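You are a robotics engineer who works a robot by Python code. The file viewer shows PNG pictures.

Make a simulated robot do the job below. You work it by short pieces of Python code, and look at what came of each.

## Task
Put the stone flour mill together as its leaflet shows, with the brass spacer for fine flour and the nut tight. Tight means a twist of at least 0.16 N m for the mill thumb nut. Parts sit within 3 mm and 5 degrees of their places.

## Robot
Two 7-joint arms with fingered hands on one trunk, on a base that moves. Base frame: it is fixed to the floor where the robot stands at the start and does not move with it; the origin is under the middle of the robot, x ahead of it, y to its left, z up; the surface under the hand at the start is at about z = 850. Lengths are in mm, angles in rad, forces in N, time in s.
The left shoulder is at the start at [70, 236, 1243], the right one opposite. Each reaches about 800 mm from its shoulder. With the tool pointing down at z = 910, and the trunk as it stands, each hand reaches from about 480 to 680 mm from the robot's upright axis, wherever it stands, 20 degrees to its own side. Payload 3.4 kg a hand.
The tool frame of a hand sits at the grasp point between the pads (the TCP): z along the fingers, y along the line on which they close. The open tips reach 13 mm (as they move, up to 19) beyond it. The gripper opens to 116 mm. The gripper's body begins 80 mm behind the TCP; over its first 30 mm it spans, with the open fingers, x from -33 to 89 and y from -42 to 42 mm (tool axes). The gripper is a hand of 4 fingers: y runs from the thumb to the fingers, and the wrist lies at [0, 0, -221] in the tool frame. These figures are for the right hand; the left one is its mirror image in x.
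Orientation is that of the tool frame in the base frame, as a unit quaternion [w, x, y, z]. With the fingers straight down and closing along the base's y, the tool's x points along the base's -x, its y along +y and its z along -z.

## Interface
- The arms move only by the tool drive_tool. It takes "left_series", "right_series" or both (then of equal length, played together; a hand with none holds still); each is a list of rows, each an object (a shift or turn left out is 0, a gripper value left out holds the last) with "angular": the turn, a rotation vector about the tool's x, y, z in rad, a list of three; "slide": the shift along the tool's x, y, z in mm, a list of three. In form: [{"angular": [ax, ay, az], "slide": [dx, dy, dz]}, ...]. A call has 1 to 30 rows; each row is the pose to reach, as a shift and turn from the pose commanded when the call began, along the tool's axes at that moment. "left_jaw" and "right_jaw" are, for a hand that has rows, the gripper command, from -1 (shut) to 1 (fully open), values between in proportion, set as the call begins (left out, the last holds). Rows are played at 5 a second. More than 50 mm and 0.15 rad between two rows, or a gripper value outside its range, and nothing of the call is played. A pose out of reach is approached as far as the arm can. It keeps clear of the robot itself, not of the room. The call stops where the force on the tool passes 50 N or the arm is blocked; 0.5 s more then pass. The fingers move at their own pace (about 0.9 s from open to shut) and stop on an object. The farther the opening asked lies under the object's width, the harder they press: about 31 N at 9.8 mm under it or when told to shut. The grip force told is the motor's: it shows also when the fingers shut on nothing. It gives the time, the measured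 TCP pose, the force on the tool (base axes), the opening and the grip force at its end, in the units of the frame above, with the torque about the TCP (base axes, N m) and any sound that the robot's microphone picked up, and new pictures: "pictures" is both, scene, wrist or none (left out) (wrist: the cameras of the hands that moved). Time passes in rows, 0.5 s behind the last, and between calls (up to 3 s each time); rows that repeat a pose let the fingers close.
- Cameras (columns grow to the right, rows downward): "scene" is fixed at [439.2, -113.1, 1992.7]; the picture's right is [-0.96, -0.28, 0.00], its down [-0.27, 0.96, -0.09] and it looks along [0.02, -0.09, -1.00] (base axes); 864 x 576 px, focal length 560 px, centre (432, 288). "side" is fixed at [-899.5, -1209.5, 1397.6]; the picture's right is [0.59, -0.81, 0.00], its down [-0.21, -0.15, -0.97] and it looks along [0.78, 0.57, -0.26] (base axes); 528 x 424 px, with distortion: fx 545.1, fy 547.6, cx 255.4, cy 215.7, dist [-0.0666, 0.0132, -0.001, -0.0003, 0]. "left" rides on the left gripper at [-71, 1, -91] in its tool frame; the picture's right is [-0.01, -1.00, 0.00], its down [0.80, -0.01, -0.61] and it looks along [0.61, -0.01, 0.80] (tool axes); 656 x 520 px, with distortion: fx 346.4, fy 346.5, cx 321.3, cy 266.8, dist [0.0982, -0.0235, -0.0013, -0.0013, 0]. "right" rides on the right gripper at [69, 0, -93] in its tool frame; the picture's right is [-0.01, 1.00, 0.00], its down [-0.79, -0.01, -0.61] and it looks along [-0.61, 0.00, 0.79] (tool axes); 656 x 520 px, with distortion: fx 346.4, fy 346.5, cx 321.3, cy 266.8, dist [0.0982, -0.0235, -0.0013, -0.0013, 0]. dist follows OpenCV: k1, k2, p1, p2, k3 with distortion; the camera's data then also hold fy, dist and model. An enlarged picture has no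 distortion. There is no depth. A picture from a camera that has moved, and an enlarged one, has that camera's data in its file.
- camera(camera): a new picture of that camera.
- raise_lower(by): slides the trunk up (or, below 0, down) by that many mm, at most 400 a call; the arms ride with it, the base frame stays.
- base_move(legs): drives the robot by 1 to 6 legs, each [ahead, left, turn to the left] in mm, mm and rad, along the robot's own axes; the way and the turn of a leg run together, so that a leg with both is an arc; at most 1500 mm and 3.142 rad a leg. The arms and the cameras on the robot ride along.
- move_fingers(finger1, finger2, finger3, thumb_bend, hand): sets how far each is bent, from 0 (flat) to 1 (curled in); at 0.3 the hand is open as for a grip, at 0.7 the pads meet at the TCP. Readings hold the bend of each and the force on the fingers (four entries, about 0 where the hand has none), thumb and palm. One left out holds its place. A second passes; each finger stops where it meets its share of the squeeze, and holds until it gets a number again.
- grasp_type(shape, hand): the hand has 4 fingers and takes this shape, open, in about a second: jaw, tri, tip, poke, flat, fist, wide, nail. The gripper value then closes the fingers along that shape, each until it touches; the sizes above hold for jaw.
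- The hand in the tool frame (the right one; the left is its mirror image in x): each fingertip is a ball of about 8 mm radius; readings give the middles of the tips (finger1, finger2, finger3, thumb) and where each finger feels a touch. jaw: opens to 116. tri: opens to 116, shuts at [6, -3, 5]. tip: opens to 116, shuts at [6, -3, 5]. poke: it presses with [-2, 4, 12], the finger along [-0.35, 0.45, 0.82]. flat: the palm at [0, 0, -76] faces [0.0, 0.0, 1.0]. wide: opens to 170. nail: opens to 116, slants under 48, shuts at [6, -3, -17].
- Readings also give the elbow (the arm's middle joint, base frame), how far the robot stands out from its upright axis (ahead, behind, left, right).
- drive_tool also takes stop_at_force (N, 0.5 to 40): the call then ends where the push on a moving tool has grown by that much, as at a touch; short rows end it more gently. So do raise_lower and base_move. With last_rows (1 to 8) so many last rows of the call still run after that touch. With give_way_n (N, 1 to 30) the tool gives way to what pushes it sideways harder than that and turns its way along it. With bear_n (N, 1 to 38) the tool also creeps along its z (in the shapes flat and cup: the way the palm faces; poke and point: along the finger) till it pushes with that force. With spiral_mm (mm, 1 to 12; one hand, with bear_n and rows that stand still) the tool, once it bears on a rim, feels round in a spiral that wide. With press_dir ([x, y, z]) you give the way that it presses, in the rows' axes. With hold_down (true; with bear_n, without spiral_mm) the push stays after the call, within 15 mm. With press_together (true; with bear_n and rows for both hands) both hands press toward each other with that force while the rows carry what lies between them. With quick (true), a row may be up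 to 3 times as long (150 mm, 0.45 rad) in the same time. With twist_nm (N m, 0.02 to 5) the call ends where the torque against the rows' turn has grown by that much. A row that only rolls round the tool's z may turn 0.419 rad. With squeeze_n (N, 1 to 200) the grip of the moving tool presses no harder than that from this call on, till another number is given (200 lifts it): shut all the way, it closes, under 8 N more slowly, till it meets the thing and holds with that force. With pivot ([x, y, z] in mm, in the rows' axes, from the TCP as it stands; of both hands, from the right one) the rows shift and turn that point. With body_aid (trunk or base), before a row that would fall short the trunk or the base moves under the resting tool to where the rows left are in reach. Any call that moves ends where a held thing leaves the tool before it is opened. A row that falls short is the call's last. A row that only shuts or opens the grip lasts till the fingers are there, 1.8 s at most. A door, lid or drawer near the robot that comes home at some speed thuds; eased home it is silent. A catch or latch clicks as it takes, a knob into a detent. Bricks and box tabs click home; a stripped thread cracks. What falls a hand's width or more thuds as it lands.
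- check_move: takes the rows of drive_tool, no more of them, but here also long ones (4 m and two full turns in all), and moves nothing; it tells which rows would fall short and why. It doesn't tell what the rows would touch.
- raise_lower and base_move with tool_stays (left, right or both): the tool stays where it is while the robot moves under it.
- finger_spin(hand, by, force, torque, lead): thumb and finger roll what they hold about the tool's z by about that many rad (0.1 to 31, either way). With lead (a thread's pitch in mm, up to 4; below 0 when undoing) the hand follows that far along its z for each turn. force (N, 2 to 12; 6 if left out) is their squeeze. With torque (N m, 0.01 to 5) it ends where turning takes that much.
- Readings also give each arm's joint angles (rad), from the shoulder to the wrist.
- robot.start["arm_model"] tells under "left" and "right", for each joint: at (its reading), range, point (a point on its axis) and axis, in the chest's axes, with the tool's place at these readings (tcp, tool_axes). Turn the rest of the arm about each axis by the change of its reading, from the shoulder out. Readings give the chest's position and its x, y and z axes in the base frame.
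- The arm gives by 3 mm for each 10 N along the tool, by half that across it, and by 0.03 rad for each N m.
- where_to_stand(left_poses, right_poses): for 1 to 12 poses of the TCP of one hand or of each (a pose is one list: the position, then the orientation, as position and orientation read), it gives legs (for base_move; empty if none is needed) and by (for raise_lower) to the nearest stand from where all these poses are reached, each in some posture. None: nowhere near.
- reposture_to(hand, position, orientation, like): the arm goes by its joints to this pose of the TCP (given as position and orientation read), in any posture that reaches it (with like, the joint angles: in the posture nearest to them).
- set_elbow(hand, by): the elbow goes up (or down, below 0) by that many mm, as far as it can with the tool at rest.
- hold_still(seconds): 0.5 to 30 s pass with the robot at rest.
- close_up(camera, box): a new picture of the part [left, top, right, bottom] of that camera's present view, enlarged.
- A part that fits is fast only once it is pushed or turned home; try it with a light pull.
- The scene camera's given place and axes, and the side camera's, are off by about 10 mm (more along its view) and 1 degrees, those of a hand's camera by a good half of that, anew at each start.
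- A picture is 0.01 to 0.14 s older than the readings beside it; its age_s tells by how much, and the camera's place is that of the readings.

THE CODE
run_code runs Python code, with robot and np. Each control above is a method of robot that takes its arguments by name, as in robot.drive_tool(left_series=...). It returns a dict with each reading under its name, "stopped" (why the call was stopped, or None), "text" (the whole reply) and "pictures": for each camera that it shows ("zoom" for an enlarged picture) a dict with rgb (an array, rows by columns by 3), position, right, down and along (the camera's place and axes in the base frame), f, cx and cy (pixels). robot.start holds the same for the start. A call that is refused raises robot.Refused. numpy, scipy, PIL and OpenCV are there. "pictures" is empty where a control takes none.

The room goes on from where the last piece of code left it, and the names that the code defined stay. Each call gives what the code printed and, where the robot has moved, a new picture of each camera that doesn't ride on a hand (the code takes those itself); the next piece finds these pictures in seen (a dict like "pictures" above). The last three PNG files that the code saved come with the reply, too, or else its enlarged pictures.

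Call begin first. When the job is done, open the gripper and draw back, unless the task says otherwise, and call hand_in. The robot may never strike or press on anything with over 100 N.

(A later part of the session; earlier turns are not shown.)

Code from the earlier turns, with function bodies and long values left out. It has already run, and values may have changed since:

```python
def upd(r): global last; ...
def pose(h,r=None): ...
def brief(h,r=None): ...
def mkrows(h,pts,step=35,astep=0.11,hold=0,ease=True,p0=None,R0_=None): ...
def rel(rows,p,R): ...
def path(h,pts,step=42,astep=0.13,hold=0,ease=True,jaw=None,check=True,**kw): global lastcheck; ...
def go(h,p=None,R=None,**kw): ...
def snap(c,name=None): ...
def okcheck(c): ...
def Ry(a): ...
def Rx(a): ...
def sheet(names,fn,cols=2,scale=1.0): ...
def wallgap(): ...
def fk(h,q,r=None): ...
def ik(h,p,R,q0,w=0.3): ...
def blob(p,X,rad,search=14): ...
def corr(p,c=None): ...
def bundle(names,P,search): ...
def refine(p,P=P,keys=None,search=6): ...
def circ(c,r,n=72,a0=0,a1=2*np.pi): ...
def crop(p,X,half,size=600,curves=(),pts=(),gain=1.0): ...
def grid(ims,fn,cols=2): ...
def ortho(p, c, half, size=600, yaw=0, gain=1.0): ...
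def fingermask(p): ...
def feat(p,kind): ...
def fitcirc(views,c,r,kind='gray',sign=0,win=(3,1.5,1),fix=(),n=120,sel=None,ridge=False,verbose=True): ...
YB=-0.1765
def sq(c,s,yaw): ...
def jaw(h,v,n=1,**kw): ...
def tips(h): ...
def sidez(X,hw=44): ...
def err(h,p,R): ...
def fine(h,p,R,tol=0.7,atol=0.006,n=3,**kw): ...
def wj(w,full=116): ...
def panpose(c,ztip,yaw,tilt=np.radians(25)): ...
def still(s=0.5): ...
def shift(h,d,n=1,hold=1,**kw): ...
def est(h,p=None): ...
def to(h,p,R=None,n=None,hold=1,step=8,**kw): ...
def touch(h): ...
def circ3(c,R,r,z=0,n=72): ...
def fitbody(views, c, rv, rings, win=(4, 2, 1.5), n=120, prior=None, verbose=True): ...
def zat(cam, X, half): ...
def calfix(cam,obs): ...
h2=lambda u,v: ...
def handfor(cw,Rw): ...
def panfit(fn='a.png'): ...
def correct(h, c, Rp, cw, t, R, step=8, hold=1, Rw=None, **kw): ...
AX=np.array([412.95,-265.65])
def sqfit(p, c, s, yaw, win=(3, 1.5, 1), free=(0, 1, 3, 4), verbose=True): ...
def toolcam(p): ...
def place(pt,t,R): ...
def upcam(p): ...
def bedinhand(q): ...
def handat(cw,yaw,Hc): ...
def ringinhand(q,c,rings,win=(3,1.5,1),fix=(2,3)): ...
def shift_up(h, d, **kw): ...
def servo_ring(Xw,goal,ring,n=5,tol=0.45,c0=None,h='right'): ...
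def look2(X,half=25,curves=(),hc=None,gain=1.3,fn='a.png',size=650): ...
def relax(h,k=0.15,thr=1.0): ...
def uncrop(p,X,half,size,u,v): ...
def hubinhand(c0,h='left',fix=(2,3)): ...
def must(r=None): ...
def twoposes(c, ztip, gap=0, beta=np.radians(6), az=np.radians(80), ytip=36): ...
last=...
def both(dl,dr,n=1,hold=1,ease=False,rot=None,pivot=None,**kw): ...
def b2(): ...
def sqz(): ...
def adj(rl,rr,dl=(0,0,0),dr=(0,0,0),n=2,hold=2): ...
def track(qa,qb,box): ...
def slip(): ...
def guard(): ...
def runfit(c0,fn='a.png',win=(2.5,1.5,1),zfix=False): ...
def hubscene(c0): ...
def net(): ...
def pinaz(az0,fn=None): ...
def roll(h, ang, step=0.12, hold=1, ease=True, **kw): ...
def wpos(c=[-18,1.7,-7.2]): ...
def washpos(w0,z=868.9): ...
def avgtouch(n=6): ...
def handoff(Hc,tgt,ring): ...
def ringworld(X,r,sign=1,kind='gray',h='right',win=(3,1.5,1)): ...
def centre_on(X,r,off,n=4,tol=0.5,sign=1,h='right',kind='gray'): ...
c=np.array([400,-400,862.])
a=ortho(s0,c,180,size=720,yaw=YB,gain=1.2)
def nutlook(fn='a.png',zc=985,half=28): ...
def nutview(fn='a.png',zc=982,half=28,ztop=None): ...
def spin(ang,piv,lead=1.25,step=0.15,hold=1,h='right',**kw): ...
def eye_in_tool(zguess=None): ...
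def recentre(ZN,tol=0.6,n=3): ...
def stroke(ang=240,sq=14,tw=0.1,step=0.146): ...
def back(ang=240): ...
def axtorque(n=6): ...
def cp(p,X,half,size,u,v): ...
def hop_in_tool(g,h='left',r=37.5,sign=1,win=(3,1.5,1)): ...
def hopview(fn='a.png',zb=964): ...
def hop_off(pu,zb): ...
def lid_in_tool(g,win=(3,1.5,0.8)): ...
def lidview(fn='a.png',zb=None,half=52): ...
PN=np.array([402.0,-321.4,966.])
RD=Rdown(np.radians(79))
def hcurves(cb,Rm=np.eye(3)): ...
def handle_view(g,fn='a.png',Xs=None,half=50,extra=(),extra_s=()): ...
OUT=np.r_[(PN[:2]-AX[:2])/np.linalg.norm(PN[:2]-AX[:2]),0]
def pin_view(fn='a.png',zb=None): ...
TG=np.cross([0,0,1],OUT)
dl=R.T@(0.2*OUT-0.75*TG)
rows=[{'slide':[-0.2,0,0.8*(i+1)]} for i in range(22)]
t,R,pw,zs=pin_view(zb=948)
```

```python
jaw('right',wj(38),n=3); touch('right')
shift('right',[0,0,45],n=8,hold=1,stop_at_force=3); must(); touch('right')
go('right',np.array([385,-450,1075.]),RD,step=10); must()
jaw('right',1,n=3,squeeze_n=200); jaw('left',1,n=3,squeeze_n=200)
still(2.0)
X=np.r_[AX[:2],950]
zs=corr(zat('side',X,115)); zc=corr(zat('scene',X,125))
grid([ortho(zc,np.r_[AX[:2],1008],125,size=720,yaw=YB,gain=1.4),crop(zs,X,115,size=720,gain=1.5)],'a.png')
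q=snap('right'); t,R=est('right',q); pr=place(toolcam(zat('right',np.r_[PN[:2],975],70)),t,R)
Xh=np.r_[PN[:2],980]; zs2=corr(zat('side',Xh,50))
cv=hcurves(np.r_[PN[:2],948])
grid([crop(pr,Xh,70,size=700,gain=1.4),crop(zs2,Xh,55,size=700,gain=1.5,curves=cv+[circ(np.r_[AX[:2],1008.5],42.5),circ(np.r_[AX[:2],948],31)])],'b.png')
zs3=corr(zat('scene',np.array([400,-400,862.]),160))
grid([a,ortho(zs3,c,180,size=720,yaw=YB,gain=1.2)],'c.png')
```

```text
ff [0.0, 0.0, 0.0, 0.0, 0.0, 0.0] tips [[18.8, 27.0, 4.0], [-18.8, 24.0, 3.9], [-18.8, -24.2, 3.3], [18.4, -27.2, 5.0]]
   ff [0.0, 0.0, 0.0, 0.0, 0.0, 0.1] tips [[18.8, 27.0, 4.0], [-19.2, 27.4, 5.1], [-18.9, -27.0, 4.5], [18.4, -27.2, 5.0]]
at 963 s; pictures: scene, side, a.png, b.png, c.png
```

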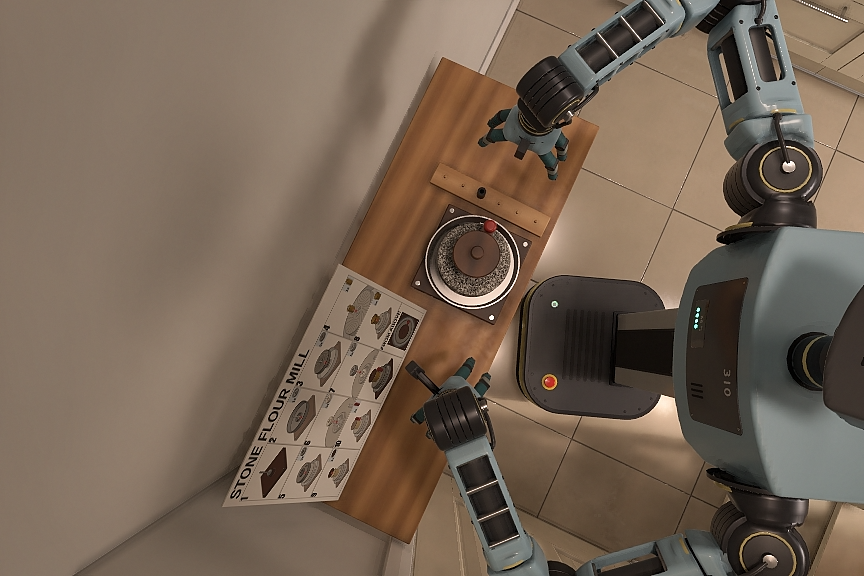

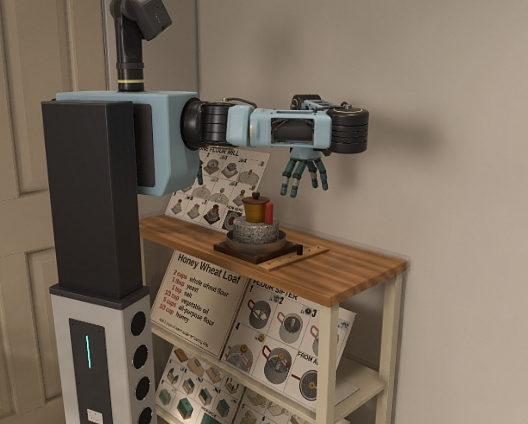

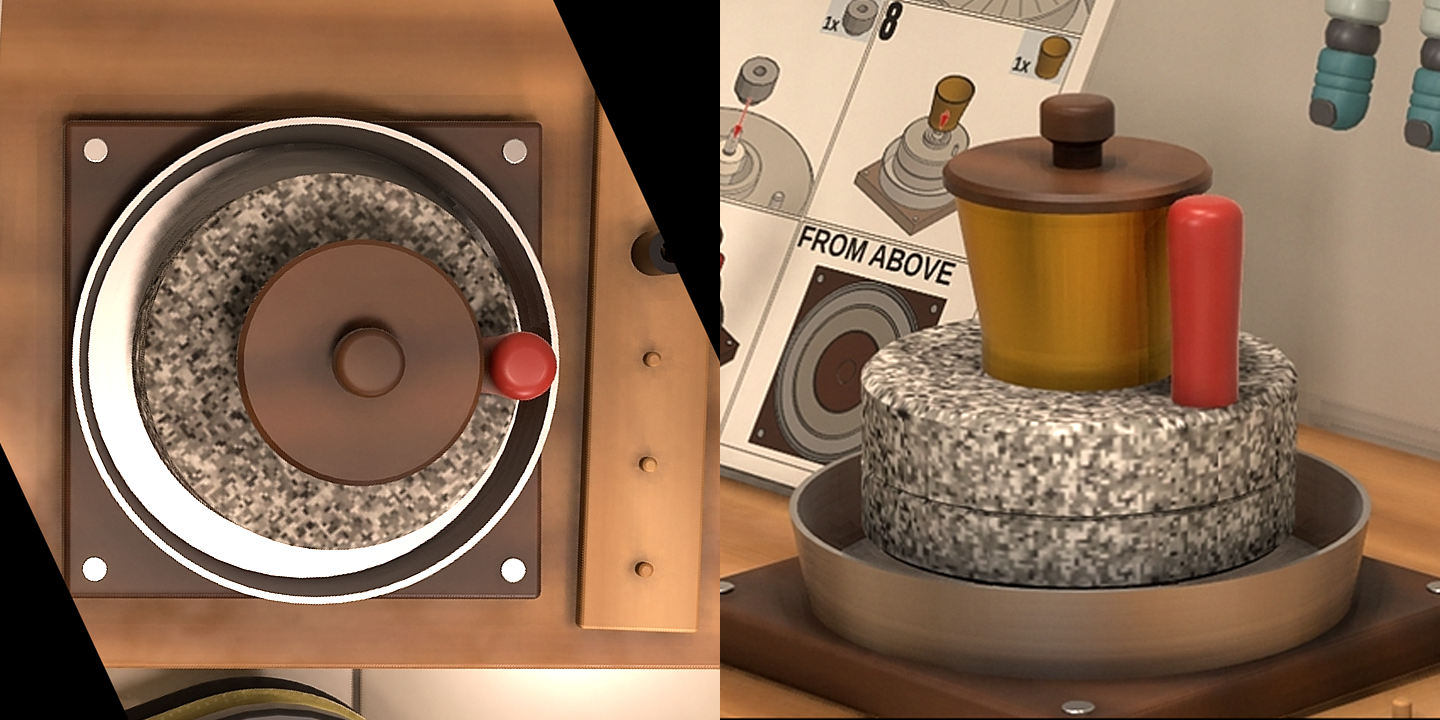

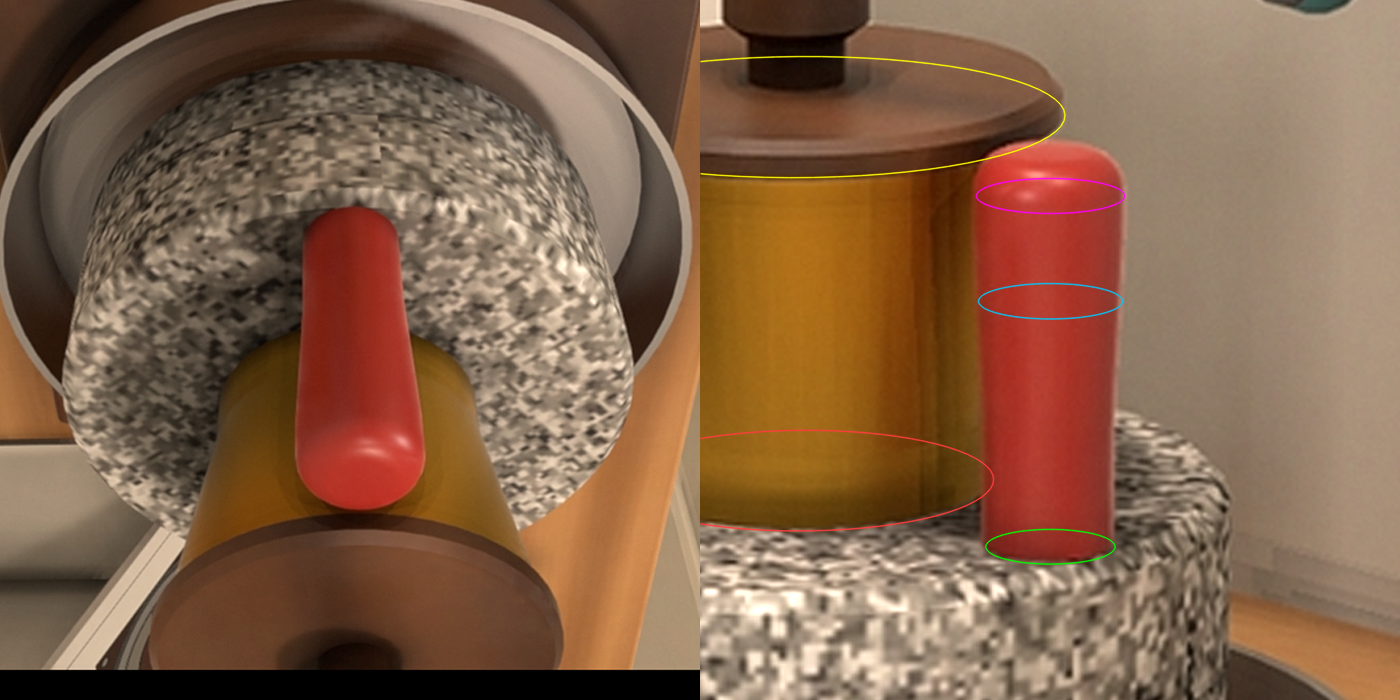

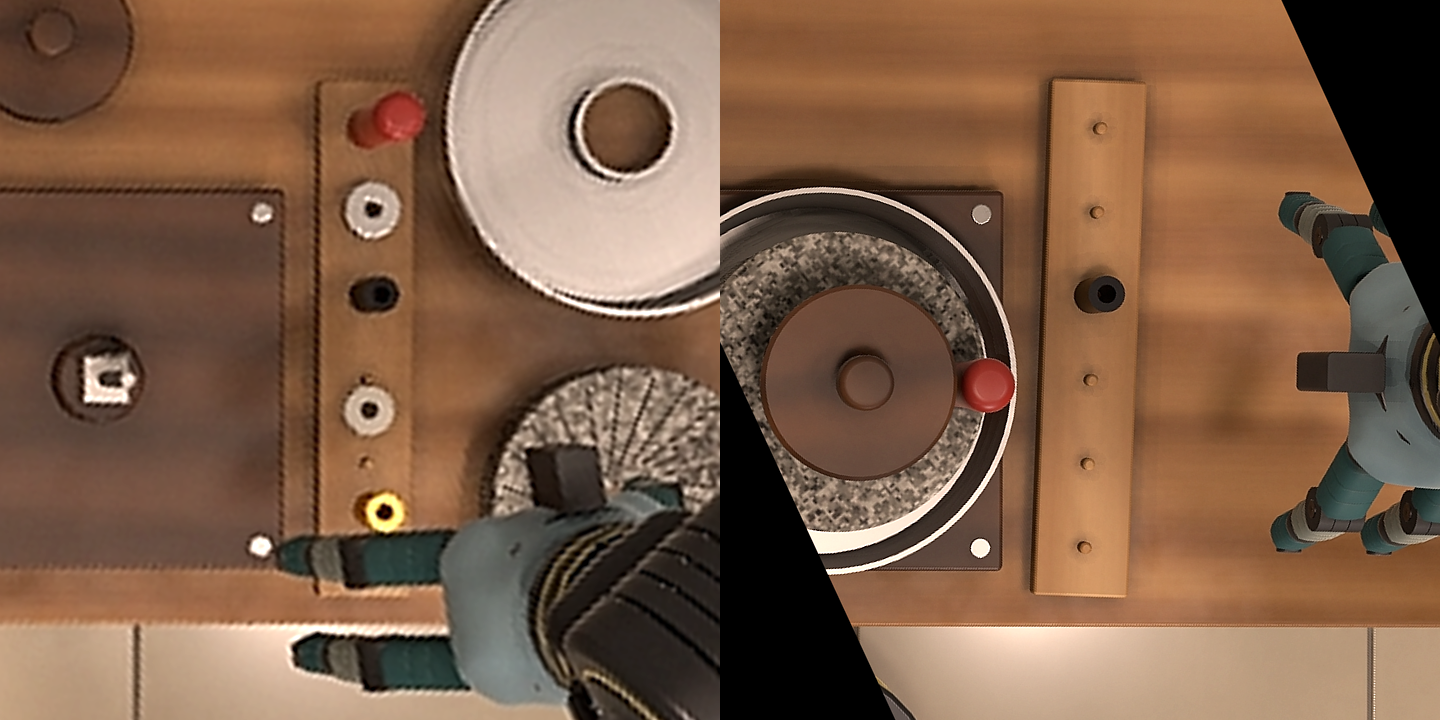

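Request:
hand_in()

```text
Handed in.
```

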